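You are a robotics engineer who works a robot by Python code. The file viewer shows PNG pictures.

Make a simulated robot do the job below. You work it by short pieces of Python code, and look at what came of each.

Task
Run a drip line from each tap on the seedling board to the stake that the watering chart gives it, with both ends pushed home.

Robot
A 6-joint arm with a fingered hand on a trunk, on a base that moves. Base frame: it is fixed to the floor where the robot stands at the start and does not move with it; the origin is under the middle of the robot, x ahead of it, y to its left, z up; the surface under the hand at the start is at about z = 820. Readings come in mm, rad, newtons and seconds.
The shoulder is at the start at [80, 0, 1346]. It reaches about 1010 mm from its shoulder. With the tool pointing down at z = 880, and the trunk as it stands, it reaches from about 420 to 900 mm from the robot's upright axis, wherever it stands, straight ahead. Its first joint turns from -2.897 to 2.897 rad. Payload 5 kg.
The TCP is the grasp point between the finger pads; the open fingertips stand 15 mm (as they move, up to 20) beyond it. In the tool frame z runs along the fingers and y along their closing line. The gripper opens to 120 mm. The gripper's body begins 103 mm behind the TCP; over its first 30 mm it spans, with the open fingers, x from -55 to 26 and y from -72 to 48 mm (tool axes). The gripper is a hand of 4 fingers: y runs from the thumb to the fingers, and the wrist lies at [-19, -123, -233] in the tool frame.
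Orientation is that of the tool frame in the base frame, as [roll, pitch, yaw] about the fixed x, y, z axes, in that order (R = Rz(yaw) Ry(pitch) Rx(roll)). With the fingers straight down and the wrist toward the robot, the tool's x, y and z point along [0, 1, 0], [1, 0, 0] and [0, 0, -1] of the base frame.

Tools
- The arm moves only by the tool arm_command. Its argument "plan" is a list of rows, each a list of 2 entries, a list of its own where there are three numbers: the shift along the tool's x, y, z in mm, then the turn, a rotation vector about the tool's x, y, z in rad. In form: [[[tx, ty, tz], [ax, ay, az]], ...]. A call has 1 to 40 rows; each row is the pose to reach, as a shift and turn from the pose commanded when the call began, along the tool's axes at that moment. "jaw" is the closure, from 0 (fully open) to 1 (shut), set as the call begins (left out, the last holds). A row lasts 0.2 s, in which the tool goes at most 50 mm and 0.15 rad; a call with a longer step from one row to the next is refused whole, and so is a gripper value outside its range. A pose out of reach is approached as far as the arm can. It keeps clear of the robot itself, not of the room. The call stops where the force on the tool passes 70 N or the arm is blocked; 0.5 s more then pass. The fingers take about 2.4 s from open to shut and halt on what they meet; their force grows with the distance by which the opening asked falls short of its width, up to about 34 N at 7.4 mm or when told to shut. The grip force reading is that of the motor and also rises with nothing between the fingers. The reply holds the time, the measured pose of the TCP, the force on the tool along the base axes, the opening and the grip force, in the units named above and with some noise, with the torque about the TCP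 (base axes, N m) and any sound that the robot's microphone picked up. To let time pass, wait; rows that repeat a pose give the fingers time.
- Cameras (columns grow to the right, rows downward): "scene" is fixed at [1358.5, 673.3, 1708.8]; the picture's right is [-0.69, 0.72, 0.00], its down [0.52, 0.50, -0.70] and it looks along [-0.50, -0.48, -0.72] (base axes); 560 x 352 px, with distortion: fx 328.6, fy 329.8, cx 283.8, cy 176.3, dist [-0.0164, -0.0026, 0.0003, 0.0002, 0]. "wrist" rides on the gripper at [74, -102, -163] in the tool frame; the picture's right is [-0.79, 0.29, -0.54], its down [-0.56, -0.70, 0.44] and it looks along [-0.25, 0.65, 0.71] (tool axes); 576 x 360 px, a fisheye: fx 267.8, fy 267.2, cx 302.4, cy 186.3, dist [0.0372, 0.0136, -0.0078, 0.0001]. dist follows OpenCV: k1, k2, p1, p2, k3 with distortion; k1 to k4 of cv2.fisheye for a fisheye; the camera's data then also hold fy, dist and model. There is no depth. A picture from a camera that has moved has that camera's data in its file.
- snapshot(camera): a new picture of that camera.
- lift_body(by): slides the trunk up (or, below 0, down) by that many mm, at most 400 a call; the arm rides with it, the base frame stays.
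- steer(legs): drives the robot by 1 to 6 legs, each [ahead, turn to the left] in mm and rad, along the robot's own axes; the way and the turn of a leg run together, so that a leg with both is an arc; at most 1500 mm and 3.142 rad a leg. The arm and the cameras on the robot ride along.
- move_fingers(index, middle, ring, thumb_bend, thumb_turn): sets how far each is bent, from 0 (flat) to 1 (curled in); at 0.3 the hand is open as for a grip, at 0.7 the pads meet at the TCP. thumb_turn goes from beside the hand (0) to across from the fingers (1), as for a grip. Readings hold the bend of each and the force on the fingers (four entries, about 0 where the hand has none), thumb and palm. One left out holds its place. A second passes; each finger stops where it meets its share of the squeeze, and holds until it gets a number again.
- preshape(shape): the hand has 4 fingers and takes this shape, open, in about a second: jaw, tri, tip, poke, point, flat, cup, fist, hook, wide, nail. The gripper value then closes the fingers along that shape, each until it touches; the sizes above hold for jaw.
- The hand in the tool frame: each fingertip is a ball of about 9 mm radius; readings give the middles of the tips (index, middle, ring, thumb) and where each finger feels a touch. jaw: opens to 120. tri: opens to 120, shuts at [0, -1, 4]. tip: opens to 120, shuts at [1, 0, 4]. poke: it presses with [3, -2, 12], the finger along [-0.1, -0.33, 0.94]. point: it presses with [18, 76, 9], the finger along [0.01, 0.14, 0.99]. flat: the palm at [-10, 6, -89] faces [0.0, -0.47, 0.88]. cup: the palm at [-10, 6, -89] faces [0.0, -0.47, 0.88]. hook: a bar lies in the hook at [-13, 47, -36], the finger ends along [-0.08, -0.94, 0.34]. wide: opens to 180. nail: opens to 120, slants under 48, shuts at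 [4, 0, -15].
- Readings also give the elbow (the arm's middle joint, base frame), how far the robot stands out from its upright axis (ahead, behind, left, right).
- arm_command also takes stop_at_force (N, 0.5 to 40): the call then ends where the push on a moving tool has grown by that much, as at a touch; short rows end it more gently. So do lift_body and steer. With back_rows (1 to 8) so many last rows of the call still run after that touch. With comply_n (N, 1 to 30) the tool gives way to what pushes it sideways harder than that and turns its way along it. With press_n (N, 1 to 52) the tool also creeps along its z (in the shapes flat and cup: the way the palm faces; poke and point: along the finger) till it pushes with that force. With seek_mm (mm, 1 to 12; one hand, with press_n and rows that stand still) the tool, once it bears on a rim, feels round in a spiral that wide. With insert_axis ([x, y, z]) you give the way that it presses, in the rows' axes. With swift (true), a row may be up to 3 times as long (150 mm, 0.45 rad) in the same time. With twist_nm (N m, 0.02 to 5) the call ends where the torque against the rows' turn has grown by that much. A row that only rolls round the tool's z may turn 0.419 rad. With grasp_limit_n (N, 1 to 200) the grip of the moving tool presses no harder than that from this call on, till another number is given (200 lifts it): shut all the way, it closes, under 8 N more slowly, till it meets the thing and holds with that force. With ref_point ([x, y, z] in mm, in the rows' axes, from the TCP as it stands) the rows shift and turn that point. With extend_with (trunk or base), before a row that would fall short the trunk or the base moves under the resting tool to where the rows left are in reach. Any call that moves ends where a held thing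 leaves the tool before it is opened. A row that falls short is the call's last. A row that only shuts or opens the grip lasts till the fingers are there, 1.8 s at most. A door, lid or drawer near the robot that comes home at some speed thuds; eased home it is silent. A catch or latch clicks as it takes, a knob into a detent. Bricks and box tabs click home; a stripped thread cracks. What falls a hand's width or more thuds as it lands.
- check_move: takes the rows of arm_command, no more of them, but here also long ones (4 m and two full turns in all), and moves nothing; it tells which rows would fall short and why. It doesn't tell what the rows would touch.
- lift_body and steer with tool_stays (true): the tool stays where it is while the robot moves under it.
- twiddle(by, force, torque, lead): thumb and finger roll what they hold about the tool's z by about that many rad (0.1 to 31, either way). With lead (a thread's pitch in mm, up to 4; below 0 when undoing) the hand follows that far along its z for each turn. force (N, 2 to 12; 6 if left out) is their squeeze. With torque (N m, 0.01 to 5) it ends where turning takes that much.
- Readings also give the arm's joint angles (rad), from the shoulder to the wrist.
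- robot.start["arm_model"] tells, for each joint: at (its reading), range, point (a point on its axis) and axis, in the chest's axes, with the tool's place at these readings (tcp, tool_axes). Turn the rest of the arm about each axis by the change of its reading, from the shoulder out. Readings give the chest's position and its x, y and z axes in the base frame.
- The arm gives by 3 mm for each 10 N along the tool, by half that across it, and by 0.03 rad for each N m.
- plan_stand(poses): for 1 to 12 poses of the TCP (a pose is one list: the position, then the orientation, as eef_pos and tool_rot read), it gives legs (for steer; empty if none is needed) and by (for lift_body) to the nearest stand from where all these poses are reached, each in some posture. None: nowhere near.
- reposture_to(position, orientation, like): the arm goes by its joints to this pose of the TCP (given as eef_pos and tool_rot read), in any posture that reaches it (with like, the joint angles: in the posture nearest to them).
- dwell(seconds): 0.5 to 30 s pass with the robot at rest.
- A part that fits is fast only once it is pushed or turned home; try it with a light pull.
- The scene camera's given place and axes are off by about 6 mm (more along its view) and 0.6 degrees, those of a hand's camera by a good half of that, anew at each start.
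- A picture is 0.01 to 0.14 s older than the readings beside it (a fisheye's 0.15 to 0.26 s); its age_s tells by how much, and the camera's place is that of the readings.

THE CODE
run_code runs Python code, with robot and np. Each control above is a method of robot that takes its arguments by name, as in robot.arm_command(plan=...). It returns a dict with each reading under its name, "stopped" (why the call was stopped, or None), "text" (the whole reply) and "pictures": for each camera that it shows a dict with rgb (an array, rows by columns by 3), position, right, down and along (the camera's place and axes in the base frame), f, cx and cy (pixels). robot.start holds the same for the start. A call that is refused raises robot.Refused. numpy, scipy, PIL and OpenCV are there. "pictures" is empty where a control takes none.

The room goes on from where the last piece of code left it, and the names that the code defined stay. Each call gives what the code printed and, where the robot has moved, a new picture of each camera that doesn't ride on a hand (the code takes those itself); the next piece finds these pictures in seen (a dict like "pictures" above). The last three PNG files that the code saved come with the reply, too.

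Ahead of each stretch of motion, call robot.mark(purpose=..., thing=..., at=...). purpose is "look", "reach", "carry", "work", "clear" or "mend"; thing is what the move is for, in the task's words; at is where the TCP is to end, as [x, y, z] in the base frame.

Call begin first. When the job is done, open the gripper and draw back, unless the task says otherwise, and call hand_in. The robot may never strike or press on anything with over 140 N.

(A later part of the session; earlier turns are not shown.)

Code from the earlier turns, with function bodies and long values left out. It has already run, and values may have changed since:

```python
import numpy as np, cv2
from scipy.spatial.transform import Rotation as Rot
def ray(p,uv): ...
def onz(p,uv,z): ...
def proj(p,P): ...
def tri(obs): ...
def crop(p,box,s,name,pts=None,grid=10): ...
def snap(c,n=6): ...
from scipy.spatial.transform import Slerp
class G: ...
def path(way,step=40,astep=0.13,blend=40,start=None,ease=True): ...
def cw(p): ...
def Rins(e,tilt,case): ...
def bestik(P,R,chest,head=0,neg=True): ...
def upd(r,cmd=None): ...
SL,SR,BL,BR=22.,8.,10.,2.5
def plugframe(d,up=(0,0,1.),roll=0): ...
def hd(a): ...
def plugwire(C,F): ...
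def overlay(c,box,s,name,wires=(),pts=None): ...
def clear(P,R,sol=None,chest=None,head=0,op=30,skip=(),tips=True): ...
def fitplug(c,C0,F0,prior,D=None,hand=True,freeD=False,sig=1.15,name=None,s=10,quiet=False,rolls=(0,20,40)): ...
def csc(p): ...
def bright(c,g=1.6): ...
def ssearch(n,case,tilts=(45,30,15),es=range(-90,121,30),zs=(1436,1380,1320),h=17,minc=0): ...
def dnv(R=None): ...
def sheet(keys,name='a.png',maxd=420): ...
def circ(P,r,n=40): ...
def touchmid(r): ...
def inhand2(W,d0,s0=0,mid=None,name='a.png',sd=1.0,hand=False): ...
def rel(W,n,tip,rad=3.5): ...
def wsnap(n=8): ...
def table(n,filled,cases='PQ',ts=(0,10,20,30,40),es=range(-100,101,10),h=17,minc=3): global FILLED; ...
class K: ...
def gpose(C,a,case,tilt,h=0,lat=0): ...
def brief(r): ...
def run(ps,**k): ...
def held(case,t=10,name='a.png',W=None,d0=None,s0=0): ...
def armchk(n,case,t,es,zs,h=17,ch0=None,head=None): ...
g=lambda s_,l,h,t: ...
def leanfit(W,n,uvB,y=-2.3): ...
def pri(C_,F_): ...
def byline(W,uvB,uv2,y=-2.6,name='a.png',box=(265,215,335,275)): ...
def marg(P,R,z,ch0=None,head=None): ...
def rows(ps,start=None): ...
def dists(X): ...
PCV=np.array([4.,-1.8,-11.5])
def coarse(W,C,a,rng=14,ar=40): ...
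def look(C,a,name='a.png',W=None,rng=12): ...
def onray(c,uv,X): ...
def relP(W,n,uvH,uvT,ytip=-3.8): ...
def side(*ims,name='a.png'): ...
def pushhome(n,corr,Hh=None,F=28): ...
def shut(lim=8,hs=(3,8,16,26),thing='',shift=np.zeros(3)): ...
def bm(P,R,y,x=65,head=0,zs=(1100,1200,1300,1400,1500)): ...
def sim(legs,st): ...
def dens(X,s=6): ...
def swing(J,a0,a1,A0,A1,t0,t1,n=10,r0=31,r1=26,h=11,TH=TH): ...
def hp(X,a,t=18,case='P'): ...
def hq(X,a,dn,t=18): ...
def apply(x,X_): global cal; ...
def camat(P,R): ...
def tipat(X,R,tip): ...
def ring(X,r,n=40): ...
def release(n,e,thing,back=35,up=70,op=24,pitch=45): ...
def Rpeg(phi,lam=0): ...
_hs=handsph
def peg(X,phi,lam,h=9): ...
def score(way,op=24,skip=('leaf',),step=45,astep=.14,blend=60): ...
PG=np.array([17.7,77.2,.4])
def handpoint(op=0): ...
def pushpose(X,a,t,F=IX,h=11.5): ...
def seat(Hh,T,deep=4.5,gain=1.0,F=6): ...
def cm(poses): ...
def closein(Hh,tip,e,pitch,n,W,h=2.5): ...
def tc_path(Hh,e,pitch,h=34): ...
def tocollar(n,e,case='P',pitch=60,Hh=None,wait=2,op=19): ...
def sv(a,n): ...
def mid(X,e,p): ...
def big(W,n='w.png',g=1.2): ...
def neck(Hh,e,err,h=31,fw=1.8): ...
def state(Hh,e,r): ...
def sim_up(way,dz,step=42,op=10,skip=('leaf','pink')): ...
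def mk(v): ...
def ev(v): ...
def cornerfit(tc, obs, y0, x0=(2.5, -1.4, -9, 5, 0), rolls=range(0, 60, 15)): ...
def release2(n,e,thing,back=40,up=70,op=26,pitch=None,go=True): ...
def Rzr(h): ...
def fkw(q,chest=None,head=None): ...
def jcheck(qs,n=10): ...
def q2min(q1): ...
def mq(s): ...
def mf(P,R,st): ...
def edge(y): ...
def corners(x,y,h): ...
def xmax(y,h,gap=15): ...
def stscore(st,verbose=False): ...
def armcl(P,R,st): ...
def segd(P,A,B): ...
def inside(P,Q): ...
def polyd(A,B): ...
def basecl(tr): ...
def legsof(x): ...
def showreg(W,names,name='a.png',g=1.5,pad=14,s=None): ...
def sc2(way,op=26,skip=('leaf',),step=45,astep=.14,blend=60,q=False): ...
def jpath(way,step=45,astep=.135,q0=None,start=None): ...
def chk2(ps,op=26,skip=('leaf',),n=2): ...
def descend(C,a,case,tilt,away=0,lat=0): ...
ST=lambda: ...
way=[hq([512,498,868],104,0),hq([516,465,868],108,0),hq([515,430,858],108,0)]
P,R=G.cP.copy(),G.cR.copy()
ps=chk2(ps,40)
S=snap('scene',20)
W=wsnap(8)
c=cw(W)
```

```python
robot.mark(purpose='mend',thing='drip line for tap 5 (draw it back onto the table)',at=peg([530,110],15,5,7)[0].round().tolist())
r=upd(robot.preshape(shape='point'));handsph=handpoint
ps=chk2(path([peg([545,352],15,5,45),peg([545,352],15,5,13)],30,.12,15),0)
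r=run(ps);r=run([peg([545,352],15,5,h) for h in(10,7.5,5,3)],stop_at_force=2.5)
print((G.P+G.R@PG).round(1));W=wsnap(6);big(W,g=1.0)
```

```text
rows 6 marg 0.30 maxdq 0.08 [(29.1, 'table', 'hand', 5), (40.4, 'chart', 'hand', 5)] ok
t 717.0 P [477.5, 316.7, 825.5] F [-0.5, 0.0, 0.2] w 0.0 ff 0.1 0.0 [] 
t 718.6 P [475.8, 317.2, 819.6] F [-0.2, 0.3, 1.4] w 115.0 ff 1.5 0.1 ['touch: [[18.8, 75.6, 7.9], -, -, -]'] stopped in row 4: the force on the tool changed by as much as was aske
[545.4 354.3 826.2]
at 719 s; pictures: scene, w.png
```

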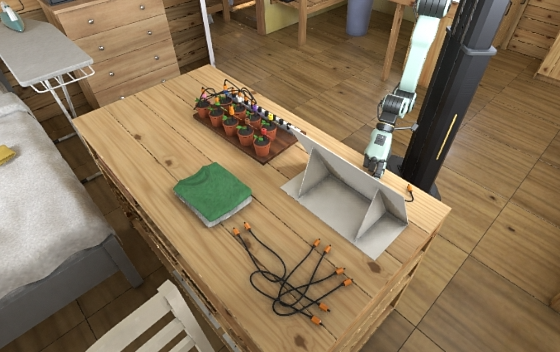

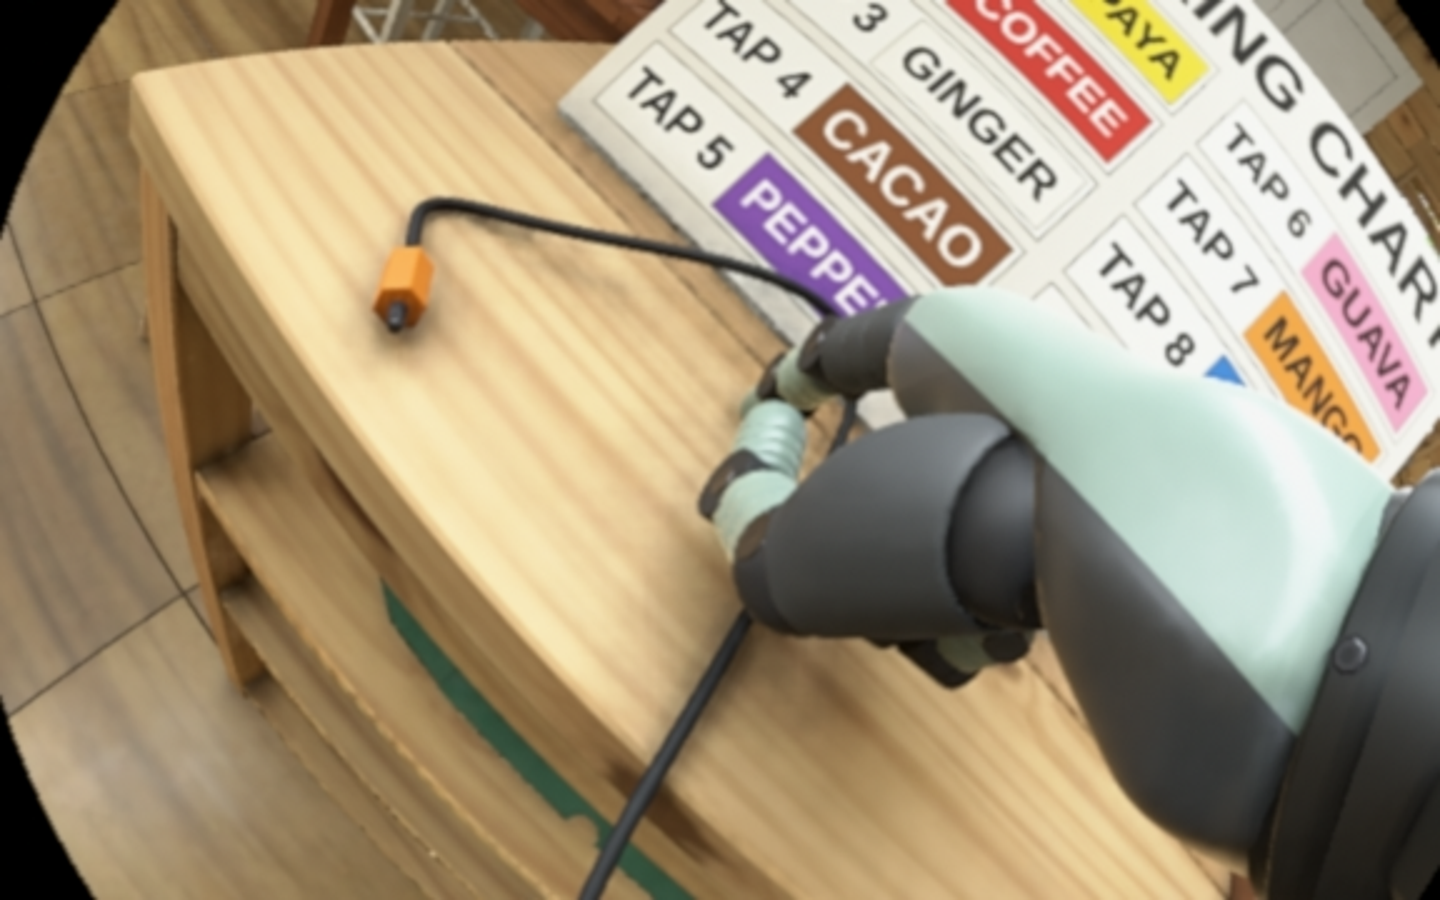

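```python
def pegrun(pts,phi,lam,step=22,F=2):
    z0=(G.cP+G.cR@PG)[2]-820.5
    ps=path([peg(X,phi,lam,z0) for X in pts],step,.1,30);assert chk2(ps,0)
    r=run(ps,press_n=F,insert_axis=dnv());print((G.P+G.R@PG).round(1));return r
r=pegrun([[552,300],[548,200],[545,110]],15,5);W=wsnap(6);big(W,g=1.0);S=snap('scene',16);crop(csc(S),(300,100,450,225),8,'s.png')
```

```text
rows 13 marg 0.42 maxdq 0.05 [(21.6, 'table', 'hand', 0), (27.8, 'chart', 'hand', 12)] ok
t 721.7 P [474.6, 71.0, 819.9] F [-0.6, 0.5, 1.8] w 0.2 ff 1.2 0.1 ['touch: [[18.0, 75.8, 7.6], -, -, -]'] 
[544.2 108.3 826.4]
at 722 s; pictures: scene, w.png, s.png
```

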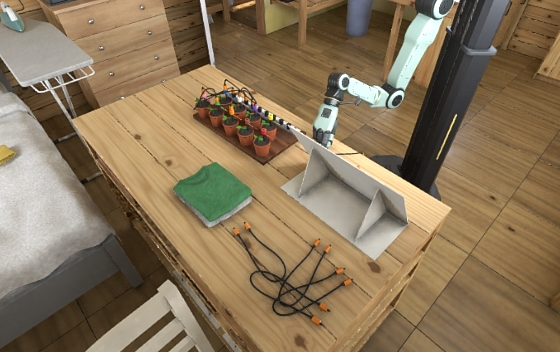

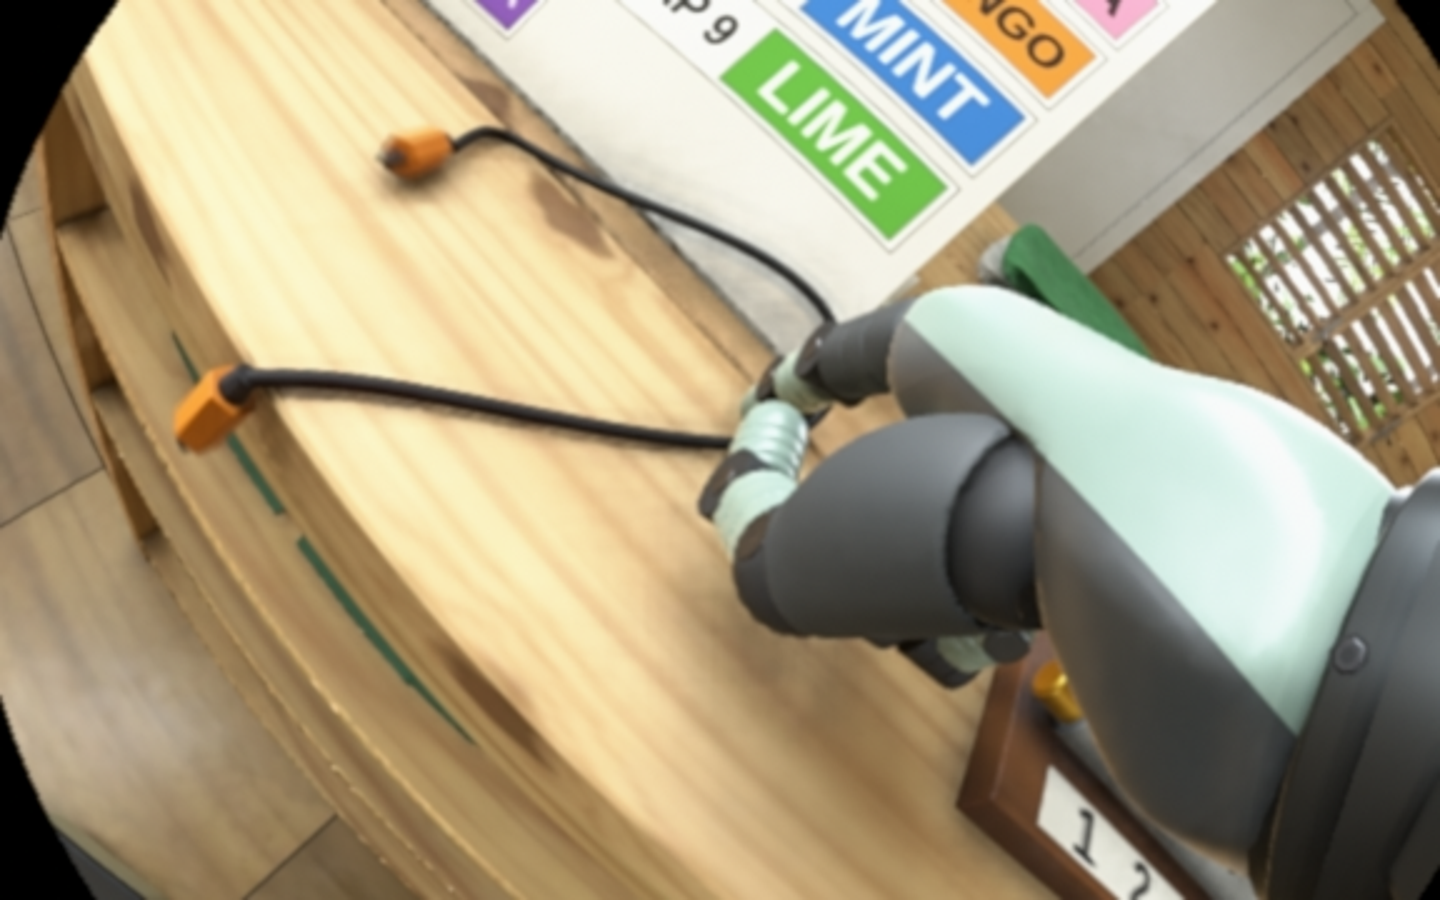

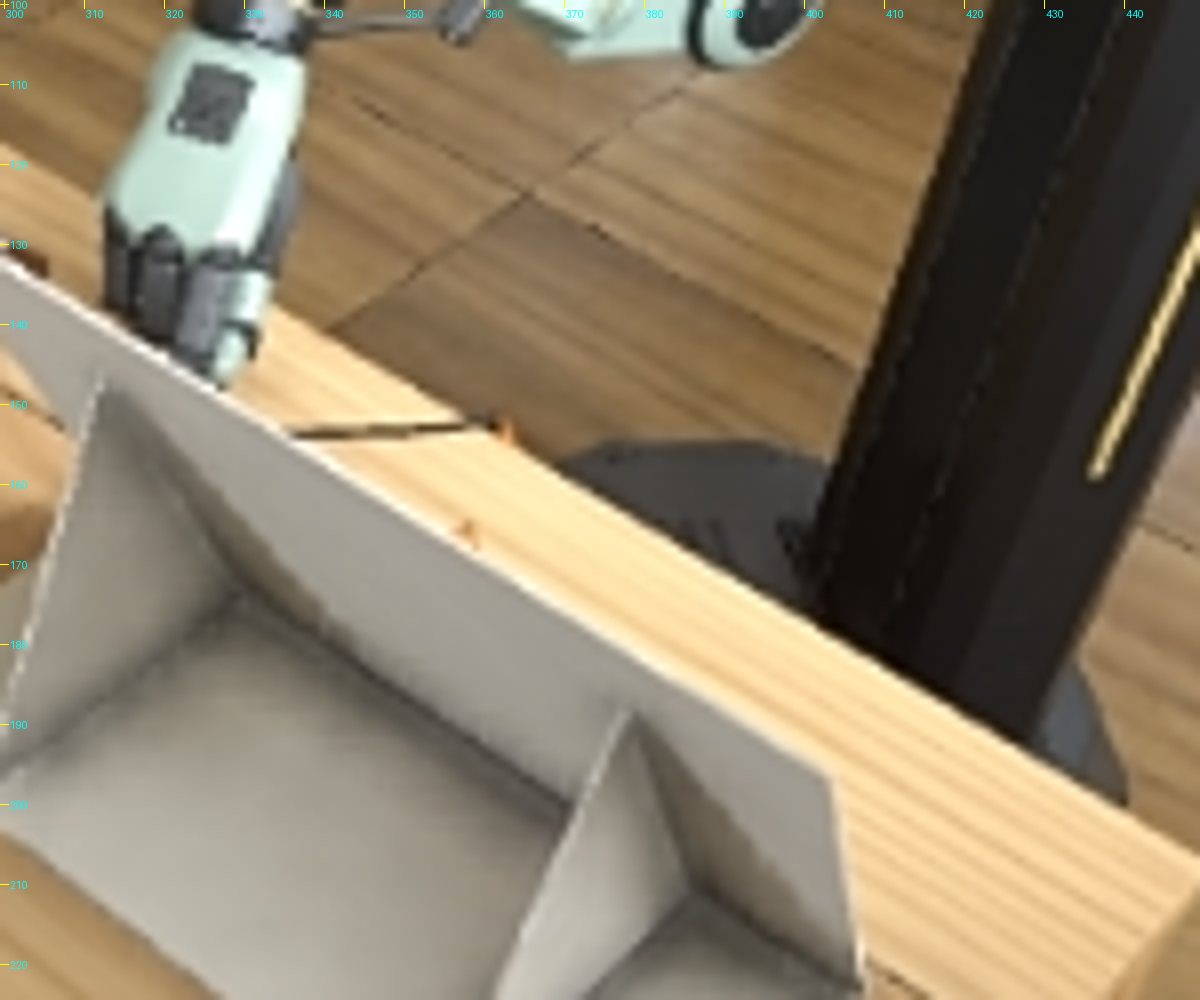

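```python
import inspect
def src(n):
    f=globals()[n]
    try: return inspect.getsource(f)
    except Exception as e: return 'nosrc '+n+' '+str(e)
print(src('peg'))
import dis
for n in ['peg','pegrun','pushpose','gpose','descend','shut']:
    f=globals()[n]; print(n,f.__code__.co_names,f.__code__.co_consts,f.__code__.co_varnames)
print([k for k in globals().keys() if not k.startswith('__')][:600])
```

```text
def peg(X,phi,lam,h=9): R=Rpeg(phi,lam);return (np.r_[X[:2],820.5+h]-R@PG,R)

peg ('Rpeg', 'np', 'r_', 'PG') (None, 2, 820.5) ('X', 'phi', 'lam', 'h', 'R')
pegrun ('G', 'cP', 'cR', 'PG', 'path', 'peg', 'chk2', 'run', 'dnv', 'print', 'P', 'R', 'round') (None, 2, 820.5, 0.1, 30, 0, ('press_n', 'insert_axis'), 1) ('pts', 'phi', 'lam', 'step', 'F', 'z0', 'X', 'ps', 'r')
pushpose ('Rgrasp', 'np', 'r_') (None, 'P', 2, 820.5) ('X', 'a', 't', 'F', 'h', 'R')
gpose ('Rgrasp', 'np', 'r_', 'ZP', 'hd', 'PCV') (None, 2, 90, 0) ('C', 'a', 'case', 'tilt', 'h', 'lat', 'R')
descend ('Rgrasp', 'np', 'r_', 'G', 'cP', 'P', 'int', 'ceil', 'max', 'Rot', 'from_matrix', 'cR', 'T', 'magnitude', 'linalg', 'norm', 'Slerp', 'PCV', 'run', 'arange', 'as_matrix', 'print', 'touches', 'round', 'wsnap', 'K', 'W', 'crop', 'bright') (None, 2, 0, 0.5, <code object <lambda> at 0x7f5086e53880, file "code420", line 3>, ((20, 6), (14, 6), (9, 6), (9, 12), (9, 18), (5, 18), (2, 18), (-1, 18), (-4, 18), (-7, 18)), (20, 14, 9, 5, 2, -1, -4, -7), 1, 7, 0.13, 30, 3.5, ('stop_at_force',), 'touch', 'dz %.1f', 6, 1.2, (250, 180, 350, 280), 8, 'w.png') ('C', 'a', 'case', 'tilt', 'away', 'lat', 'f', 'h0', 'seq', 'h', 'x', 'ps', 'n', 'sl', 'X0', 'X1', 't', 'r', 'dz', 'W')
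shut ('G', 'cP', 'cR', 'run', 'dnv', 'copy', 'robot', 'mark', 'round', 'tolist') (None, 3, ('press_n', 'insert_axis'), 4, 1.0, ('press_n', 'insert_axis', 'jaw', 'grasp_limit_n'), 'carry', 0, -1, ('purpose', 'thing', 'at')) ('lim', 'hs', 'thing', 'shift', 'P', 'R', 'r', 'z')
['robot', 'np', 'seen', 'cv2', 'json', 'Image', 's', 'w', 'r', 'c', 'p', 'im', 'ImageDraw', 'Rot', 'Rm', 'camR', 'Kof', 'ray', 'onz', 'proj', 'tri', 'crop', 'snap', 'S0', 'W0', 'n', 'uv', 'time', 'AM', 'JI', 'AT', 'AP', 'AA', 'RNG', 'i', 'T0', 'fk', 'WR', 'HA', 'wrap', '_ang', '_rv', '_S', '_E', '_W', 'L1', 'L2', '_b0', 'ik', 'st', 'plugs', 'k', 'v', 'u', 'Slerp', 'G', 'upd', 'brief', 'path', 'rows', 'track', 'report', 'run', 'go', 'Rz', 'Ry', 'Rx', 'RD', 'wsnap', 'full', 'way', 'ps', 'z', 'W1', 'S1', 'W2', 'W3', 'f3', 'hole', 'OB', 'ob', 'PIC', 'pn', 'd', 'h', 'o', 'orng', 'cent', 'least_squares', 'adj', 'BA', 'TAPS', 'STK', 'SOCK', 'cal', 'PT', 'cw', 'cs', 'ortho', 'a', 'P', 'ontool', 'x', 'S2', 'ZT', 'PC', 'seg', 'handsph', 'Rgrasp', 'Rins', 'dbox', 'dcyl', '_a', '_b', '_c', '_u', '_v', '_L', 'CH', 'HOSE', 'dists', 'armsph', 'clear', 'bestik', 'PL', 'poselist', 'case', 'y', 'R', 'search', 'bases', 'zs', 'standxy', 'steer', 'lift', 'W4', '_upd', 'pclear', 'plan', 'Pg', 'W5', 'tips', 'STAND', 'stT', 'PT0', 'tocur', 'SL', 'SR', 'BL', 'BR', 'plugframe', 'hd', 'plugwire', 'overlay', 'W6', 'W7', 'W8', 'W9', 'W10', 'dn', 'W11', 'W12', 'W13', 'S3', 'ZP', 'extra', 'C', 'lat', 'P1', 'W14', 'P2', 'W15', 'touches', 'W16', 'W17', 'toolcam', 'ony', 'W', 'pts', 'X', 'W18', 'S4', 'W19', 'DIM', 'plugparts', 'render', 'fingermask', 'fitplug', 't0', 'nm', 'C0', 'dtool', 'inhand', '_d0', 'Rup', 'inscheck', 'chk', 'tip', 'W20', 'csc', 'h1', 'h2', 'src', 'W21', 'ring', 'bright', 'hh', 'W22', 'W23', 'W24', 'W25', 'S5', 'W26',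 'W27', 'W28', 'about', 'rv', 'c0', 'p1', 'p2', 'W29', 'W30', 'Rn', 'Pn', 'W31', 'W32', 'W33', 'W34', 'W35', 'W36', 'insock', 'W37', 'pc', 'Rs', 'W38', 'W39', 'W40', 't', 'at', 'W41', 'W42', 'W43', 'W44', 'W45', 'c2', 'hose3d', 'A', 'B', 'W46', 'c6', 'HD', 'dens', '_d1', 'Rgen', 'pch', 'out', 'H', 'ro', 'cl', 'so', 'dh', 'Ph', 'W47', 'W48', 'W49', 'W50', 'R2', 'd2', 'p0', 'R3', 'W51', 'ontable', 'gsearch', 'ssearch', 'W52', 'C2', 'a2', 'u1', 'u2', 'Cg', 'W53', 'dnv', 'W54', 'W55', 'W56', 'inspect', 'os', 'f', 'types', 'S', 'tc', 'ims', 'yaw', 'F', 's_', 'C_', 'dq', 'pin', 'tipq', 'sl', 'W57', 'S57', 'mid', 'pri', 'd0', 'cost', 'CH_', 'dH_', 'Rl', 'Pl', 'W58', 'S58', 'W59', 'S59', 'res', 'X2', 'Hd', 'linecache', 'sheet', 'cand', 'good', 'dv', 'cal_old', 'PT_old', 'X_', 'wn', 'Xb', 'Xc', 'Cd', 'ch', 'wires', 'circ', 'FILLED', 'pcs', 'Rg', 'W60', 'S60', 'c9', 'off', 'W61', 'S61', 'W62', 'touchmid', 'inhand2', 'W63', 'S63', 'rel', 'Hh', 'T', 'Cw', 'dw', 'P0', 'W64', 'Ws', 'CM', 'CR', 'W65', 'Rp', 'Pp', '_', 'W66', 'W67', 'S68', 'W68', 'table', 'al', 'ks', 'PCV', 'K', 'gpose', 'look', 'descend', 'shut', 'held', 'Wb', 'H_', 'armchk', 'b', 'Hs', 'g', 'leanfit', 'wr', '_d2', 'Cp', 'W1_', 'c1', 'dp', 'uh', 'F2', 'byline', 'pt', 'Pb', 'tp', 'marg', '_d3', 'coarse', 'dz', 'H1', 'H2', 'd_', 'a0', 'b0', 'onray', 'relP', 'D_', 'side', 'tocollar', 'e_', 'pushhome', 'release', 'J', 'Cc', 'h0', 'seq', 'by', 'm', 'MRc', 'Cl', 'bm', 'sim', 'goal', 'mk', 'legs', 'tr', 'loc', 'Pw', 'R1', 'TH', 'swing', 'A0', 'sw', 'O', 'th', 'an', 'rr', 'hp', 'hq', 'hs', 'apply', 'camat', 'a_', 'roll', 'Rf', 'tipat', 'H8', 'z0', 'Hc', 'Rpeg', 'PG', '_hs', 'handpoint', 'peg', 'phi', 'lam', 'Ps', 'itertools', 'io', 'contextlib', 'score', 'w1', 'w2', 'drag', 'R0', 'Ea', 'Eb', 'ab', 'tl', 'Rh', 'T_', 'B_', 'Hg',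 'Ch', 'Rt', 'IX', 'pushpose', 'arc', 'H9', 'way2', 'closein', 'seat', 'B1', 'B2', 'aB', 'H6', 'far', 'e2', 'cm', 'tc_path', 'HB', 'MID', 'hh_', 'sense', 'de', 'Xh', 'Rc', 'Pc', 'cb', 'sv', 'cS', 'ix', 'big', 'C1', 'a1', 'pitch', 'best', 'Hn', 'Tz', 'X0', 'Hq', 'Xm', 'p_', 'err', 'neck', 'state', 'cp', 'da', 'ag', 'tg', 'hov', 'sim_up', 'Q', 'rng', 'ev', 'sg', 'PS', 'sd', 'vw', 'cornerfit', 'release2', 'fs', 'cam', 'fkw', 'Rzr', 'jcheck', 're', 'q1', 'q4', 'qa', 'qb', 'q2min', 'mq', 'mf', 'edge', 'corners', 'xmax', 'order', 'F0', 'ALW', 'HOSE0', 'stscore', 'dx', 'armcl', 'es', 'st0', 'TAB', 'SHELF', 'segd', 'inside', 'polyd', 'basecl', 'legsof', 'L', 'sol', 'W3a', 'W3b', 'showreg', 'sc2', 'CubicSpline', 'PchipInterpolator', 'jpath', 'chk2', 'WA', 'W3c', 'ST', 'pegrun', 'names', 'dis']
at 722 s; pictures: none, as the robot has not moved
```

```python
S=snap('scene'); W=wsnap()
big(W,'w.png',1.3)
print(type(S), S.keys() if isinstance(S,dict) else dir(S))
crop(S,(230,40,420,170),6,'s.png')
```

```text
<class 'dict'> dict_keys(['position', 'right', 'down', 'along', 'f', 'cx', 'cy', 'fy', 'dist', 'model', 'age_s', 'rgb'])
at 722 s; pictures: w.png, s.png
```

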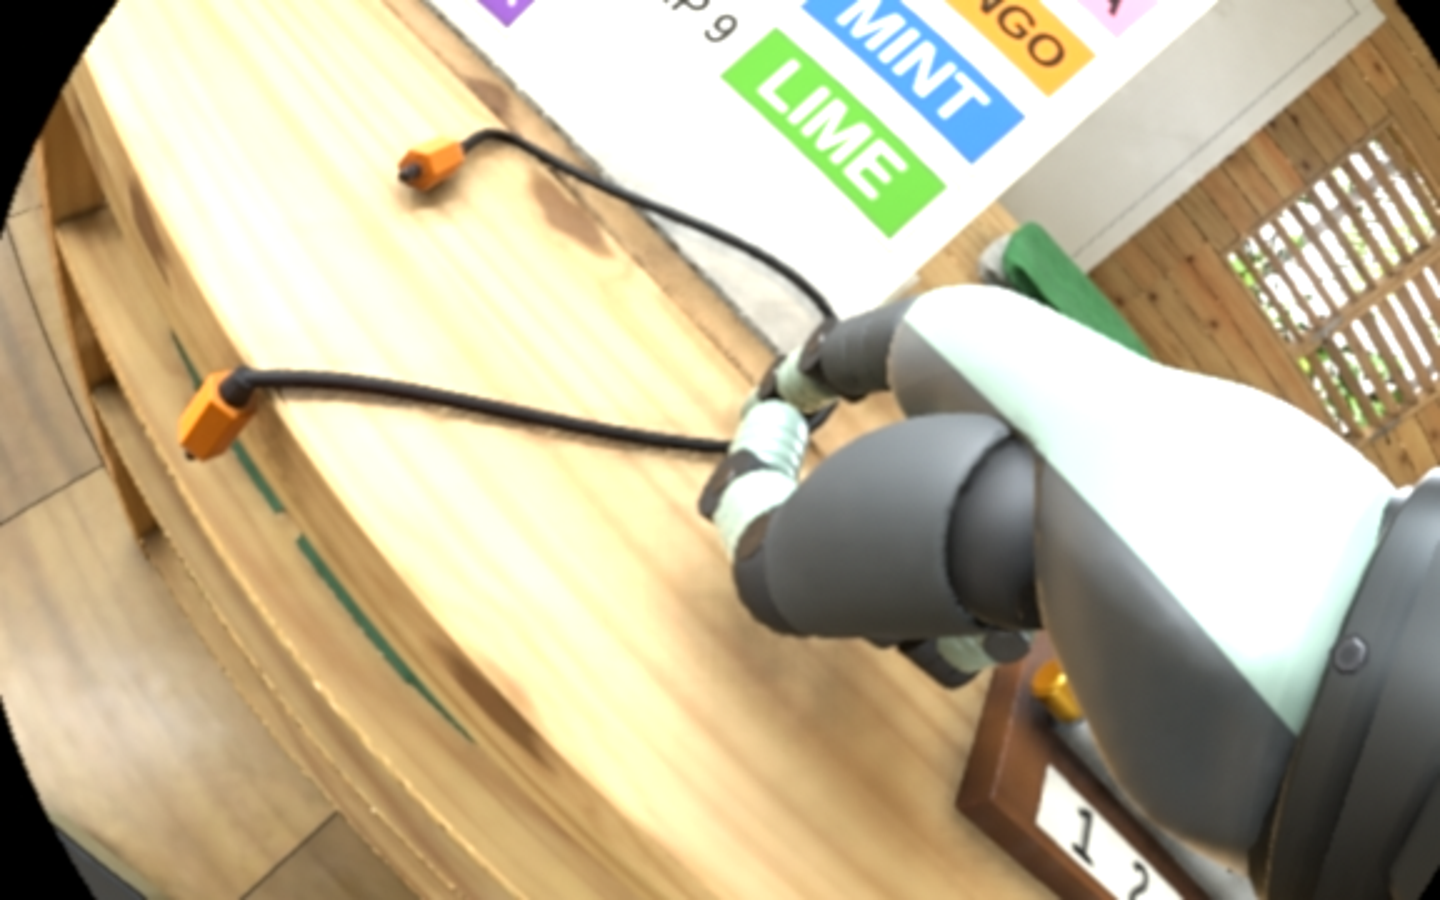

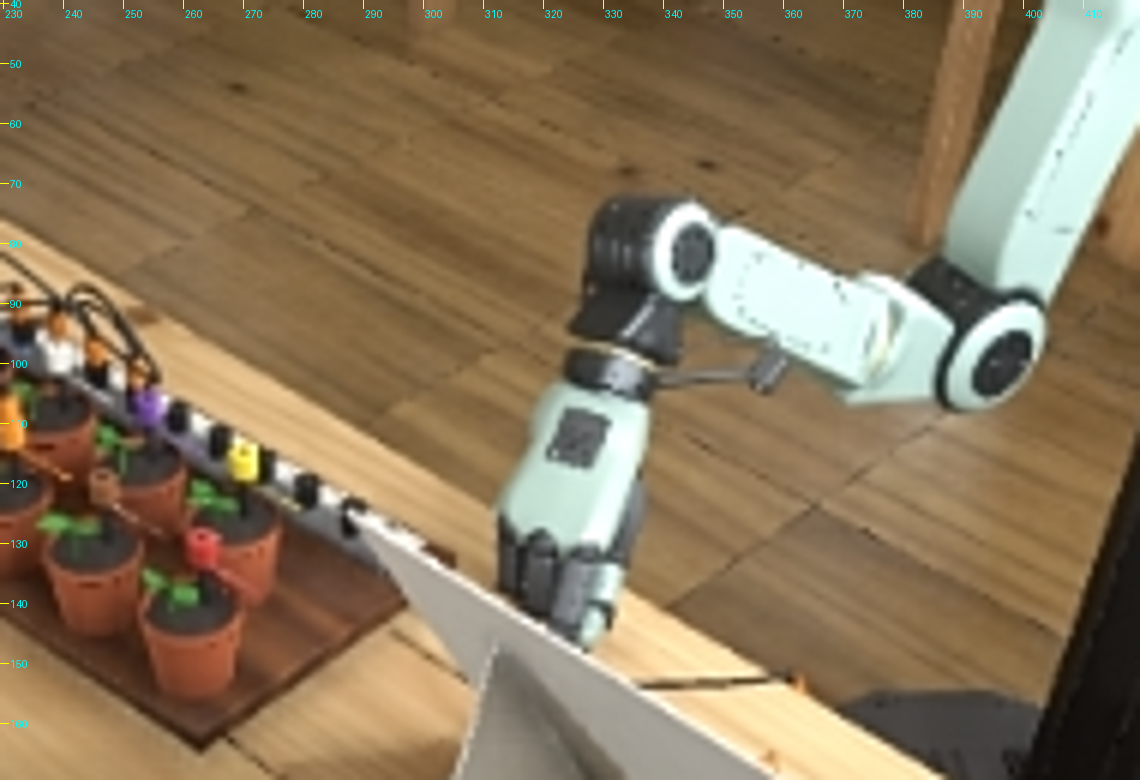

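```python
c=cw(W)
crop(bright(W,1.2),(55,130,125,200),14,'a.png')
print(c['position'])
# points on table's front top edge as seen
for uv in [(96,146),(110,162),(140,205),(180,256),(60,90),(40,45)]:
    print(uv,onz(c,uv,820.5).round(1))
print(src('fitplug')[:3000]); print(SL,SR,BL,BR)
```

```text
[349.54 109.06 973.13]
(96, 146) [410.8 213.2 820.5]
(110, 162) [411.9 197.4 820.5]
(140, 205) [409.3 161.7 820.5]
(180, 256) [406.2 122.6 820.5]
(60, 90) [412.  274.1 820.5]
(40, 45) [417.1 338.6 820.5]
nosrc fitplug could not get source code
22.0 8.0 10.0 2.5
at 722 s; pictures: a.png
```

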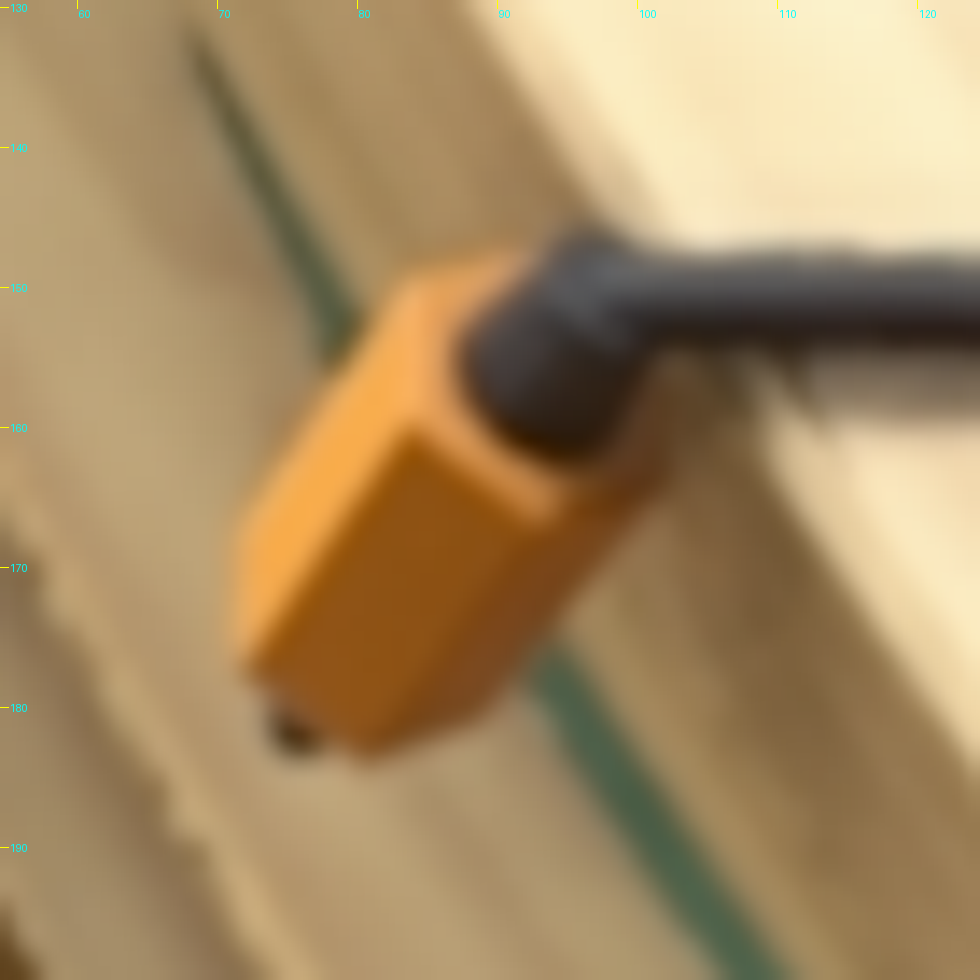

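```python
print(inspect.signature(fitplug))
Bq=onz(c,(96.5,149.5),822.5);print('ball',Bq)
C0=Bq+[0,0,-20]
print(proj(c,np.array([Bq,C0,Bq+[0,0,-40]])))
C,F,cost=fitplug(c,C0,plugframe(np.array([-.05,0,-1.]),up=(1.,0,0)),lambda C,F:np.array([((C-20*F[:,0])[2]-822.5)/3]),name='a.png',quiet=True,sig=1.25,rolls=(0,30),s=9,hand=False)
print(C,F[:,0],cost,'ball',C-20*F[:,0],'edge',edge(C[1]))
sc=csc(S);print(proj(sc,C));overlay(sc,(350,142,375,165),30,'s.png',[plugwire(C,F)])
for e in(20,10,0,-10,-20,-30,-40):
    print(e,[[round(mf(C-Rins(e,p,'P')@PCV,Rins(e,p,'P'),(G.chest[0],G.chest[1],np.degrees(G.head),z)),2) for p in(10,20,30)] for z in(1183,1283,1346)])
```

```text
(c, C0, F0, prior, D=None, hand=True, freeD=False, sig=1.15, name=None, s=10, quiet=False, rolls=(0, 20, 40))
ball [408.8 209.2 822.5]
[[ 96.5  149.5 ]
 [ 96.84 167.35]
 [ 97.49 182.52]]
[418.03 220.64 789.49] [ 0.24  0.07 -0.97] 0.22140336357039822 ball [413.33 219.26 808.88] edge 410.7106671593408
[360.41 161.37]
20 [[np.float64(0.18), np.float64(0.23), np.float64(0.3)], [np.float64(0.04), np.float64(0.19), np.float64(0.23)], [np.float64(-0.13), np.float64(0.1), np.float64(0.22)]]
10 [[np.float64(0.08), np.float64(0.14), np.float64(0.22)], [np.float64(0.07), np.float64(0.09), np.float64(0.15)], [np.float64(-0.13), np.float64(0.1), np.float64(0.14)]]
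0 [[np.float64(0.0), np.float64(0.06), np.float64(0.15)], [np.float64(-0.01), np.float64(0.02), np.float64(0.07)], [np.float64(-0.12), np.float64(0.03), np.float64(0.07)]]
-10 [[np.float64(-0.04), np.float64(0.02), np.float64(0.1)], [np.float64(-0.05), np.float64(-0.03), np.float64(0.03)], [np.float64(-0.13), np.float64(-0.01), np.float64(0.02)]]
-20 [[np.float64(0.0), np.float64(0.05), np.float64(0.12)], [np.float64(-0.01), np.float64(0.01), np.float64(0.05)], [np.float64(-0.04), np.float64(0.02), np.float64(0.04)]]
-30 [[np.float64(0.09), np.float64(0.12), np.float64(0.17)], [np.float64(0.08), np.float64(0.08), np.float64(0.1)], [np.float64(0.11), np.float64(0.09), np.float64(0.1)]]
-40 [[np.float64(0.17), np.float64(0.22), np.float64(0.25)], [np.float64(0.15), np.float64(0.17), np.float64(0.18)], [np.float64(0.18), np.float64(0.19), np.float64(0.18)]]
at 722 s; pictures: a.png, s.png
```

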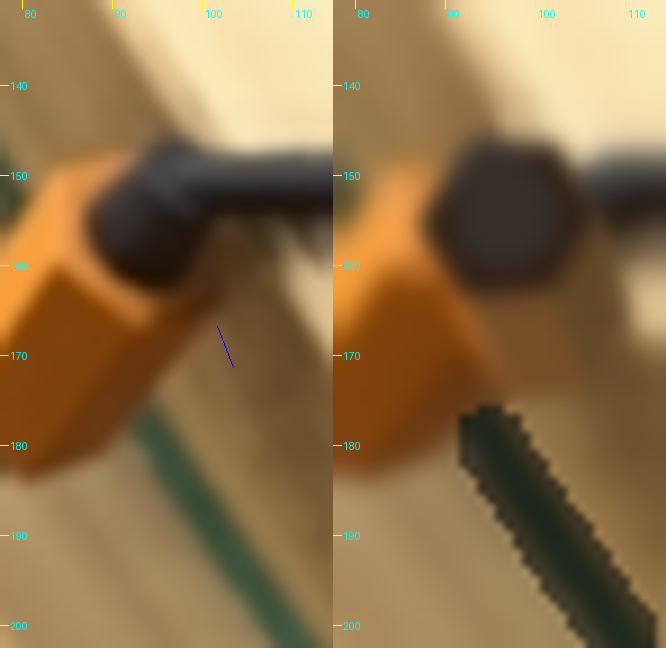

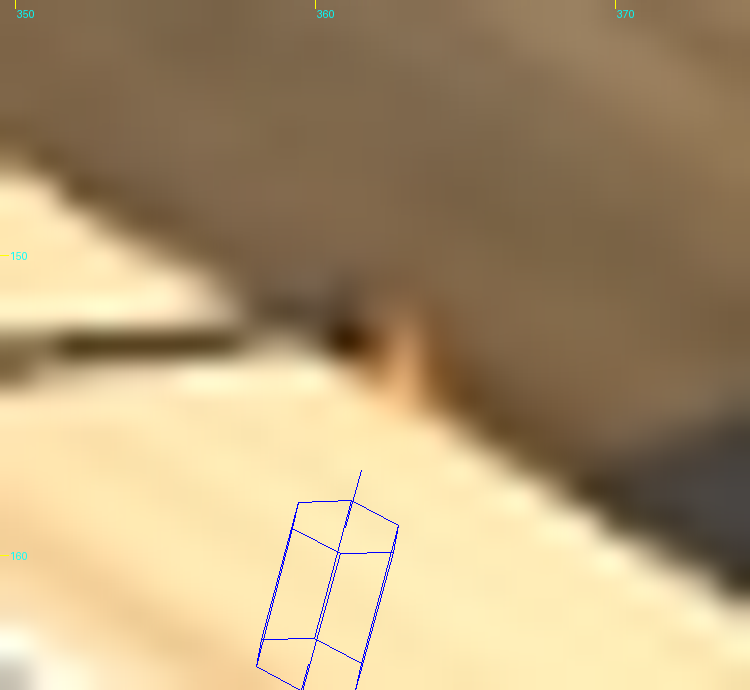

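```python
Bq=tri([(c,(96.3,149.5)),(sc,(359.6,151.8))]);print(Bq)
Bq=Bq[0] if isinstance(Bq,tuple) else Bq
best=[]
for z in(823,828):
  B=onz(c,(96.3,149.5),z)
  # tip on ray at distance 41 from ball
  o=np.array(c['position']);d=ray(c,(75.7,181));b=(o-B)@d;disc=b*b-((o-B)@(o-B)-41**2)
  for sg in(1,-1):
    T=o+d*(-b+sg*np.sqrt(disc));dd=(T-B)/41;print(z,B.round(1),T.round(1),dd.round(2))
    if sg==1: C0=B+20*dd;d0=dd
C,F,cost=fitplug(c,C0,plugframe(d0,up=(1.,0,0)),lambda C,F:np.array([((C-20*F[:,0])[2]-824)/3]),name='a.png',quiet=True,sig=1.25,rolls=(0,20,40),s=9,hand=False)
print(C,F[:,0],cost,'ball',C-20*F[:,0],'edge',edge(C[1]))
overlay(sc,(350,142,375,165),30,'s.png',[plugwire(C,F)])
overlay(cw(bright(W,1.2)),(55,130,125,200),12,'w.png',[plugwire(C,F)])
```

```text
(array([408.11, 204.98, 826.41]), [array([2.63, 1.19]), array([ 0.46, -0.07])])
823 [408.5 208.9 823. ] [394.9 218.2 785.5] [-0.33  0.23 -0.92]
823 [408.5 208.9 823. ] [381.2 185.2 842.2] [-0.67 -0.58  0.47]
828 [406.5 205.6 828. ] [393.7 215.4 790.3] [-0.31  0.24 -0.92]
828 [406.5 205.6 828. ] [379.8 181.8 848. ] [-0.65 -0.58  0.49]
[403.21 214.67 802.12] [-0.44  0.22 -0.87] 0.16312911504232983 ball [411.98 210.34 819.57] edge 410.40838248952383
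at 722 s; pictures: a.png, s.png, w.png
```

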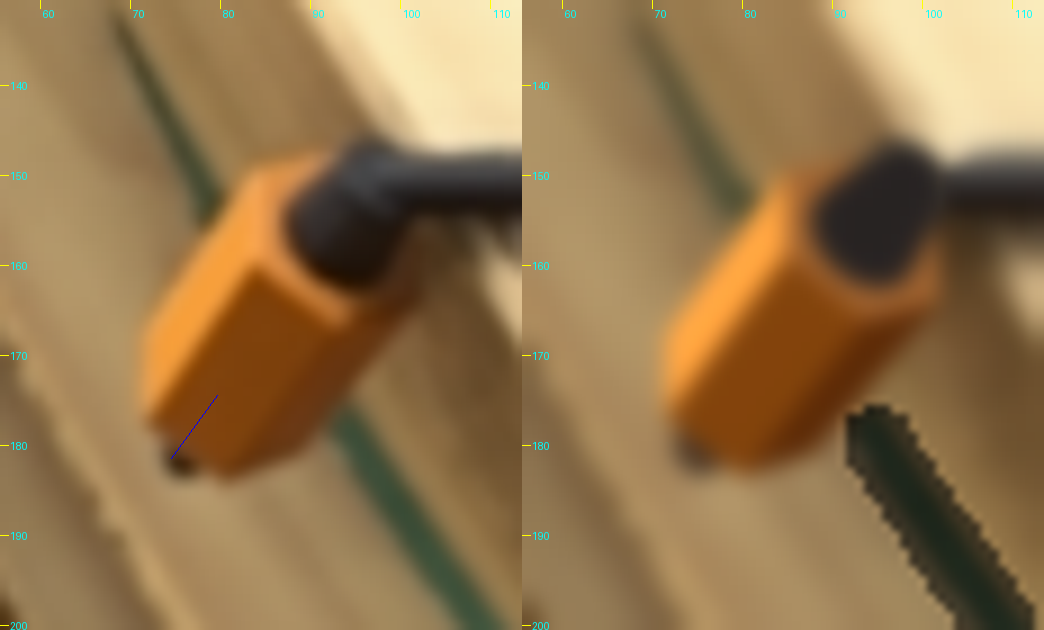

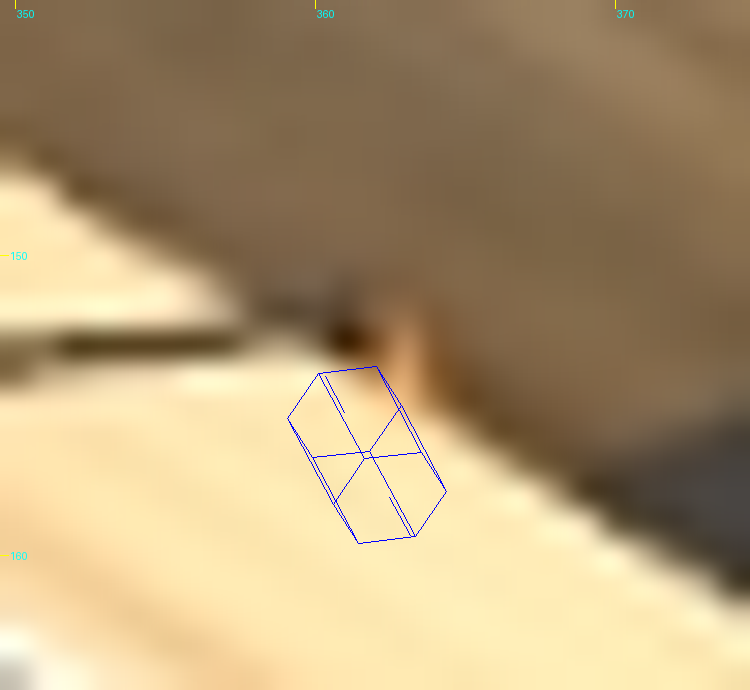

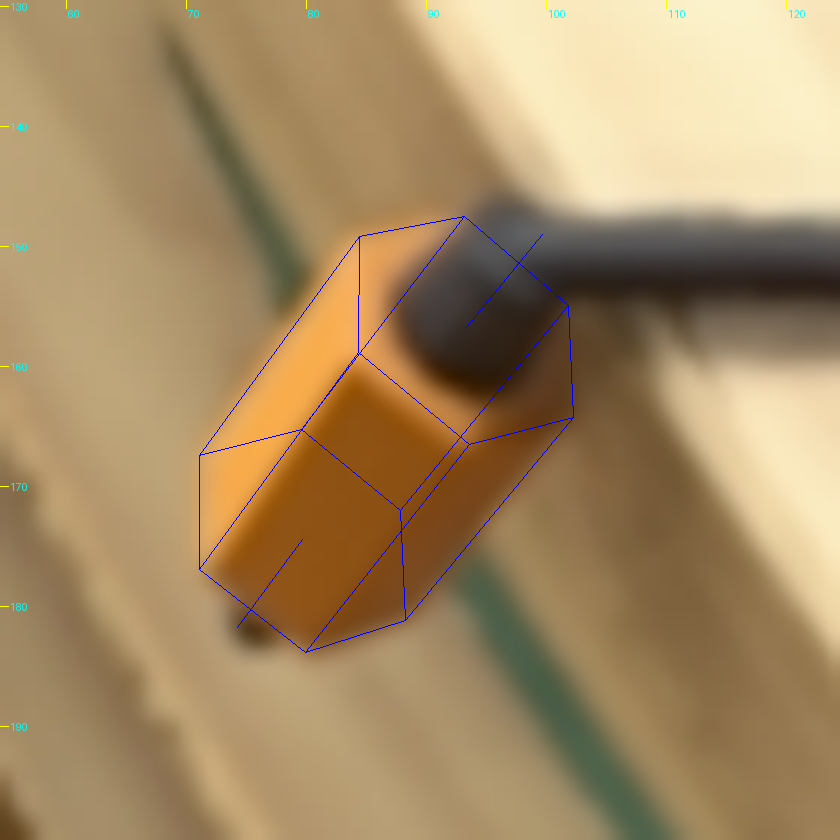

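```python
def Rface(d,t,dl=0):
    d=np.array(d,float);d/=np.linalg.norm(d);n=hd(-2.9+dl);y=np.cross(n,d);y/=np.linalg.norm(y)
    if y[1]<0:y=-y
    w=np.cross(d,y);t=np.radians(t)
    x=np.cos(t)*d-np.sin(t)*w;z=np.sin(t)*d+np.cos(t)*w
    return np.array([x,y,z]).T
Ch=np.array([400.,211,807]);dh=np.array([-.38,.22,-.89])
for dl in(-10,0,10):
  for t in(10,18,25):
    R=Rface(dh,t,dl);P=Ch-R@PCV
    print(dl,t,R[:,2].round(2),round(np.linalg.det(R),2),[round(mf(P-h*R[:,2],R,ST()),2) for h in(0,30,60)],cm([(P,R)]), bestik(P,R,G.chest,G.head)[0].round(2))
```

```text
-10 10 [ 0.82 -0.1  -0.57] 1.0 [np.float64(-0.01), np.float64(-0.07), np.float64(-0.12)] ok [-0.64 -0.28  0.    2.12  0.86 -0.97 -1.96]
-10 18 [ 0.73 -0.07 -0.67] 1.0 [np.float64(0.06), np.float64(0.01), np.float64(-0.03)] ok [-0.63 -0.21  0.    2.13  0.8  -1.14 -1.81]
-10 25 [ 0.65 -0.04 -0.76] 1.0 [np.float64(0.12), np.float64(0.09), np.float64(0.07)] ok [-0.62 -0.15  0.    2.12  0.77 -1.28 -1.69]
0 10 [ 0.84  0.08 -0.53] 1.0 [np.float64(0.05), np.float64(-0.01), np.float64(-0.06)] ok [-0.51 -0.22  0.    2.03  1.13 -1.16 -2.19]
0 18 [ 0.76  0.11 -0.64] 1.0 [np.float64(0.11), np.float64(0.07), np.float64(0.03)] ok [-0.51 -0.16  0.    2.04  1.04 -1.29 -2.02]
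0 25 [ 0.67  0.13 -0.73] 1.0 [np.float64(0.17), np.float64(0.14), np.float64(0.12)] ok [-0.52 -0.1   0.    2.03  0.99 -1.41 -1.89]
10 10 [ 0.84  0.25 -0.49] 1.0 [np.float64(0.12), np.float64(0.08), np.float64(0.03)] ok [-0.43 -0.15  0.    1.91  1.3  -1.35 -2.33]
10 18 [ 0.75  0.27 -0.6 ] 1.0 [np.float64(0.18), np.float64(0.14), np.float64(0.11)] ok [-0.44 -0.09  0.    1.92  1.21 -1.45 -2.16]
10 25 [ 0.67  0.29 -0.69] 1.0 [np.float64(0.24), np.float64(0.21), np.float64(0.19)] ok [-0.45 -0.03  0.    1.91  1.16 -1.54 -2.04]
at 722 s; pictures: scene
```

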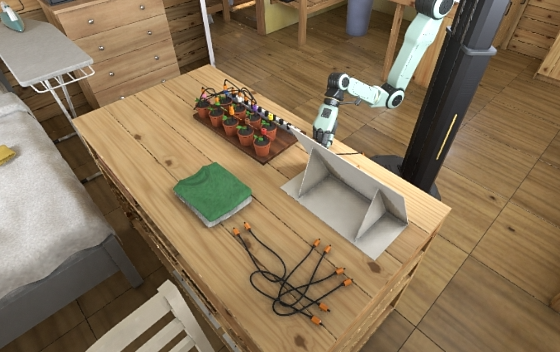

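```python
Rg=Rface(dh,20,3);Pg=Ch-Rg@PCV
robot.mark(purpose='reach',thing="plug of the drip line for tap 5",at=Pg.round().tolist())
P0=G.cP.copy();R0=G.cR.copy()
ps=[(P0+[-1,1,z],R0) for z in(6,20,38)]+[(P0+[-8,6,50],R0)]
assert chk2(ps,0);run(ps)
upd(robot.preshape(shape='nail'));handsph=_hs
W=wsnap(6);big(W,'w.png',1.2)
```

```text
rows 4 marg 0.36 maxdq 0.05 [(27.3, 'table', 'hand', 0), (31.3, 'chart', 'hand', 0)] ok
t 723.4 P [468.4, 78.3, 869.9] F [0.4, -1.1, 0.2] w 0.2 ff 0.1 0.1 []
at 724 s; pictures: scene, w.png
```

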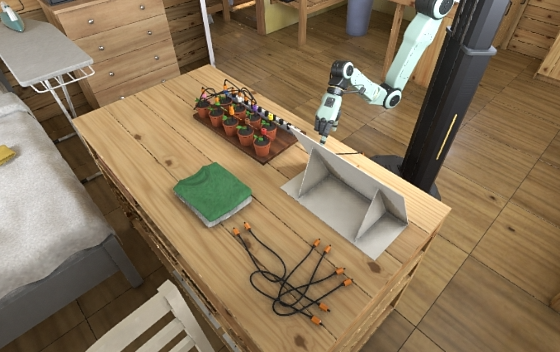

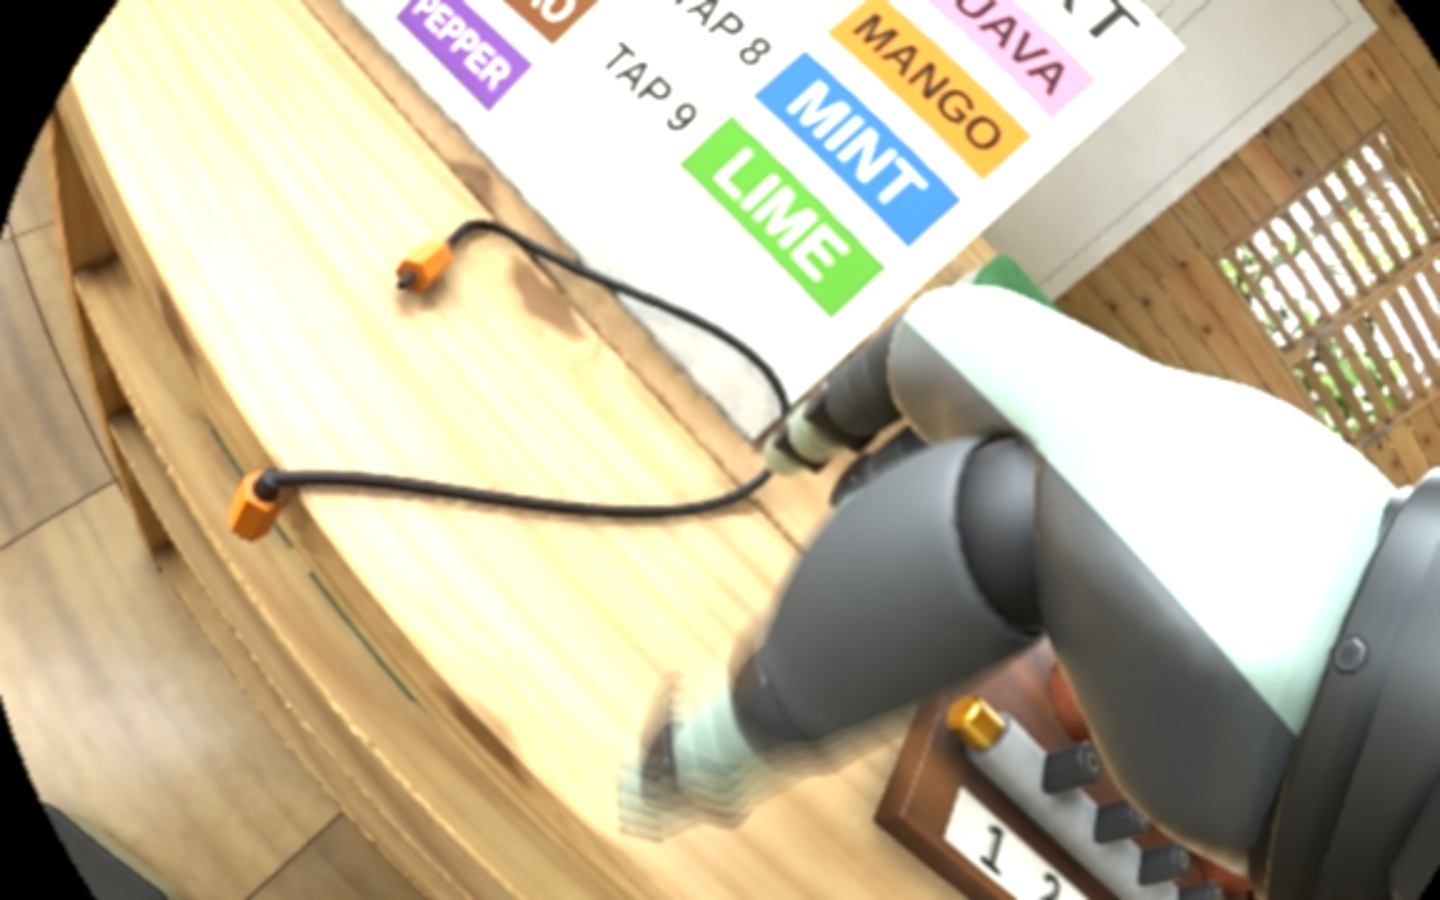

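```python
W=wsnap(8);c2_=cw(W)
print(proj(c2_,np.array([Ch-20*dh,Ch,Ch+20*dh])).round(1))
Ph=Pg-30*Rg[:,2]
sl=Slerp([0,1],Rot.from_matrix([G.cR,Rg]))
way=[(np.array([415,165,875.]),sl(.65).as_matrix()),(Ph,Rg)]
ps=jpath(way);print(np.array([p[0] for p in ps]).round())
ps=chk2(ps,40,n=3)
crop(bright(W,1.2),(75,175,135,230),12,'a.png')
```

```text
[[109.6 192.5]
 [ 99.4 204.1]
 [ 90.6 214.5]]
[[464.  83. 871.]
 [457.  95. 873.]
 [451. 107. 876.]
 [444. 119. 877.]
 [437. 131. 878.]
 [429. 143. 878.]
 [422. 154. 877.]
 [415. 165. 875.]
 [408. 176. 869.]
 [401. 187. 859.]
 [395. 198. 843.]
 [391. 206. 829.]
 [389. 209. 822.]]
rows 13 marg 0.11 maxdq 0.17 [(35.5, 'table', 'hand', 12), (96.7, 'chart', 'hand', 0), (97.7, 'board', 'hand', 0)] ok
at 727 s; pictures: scene, a.png
```

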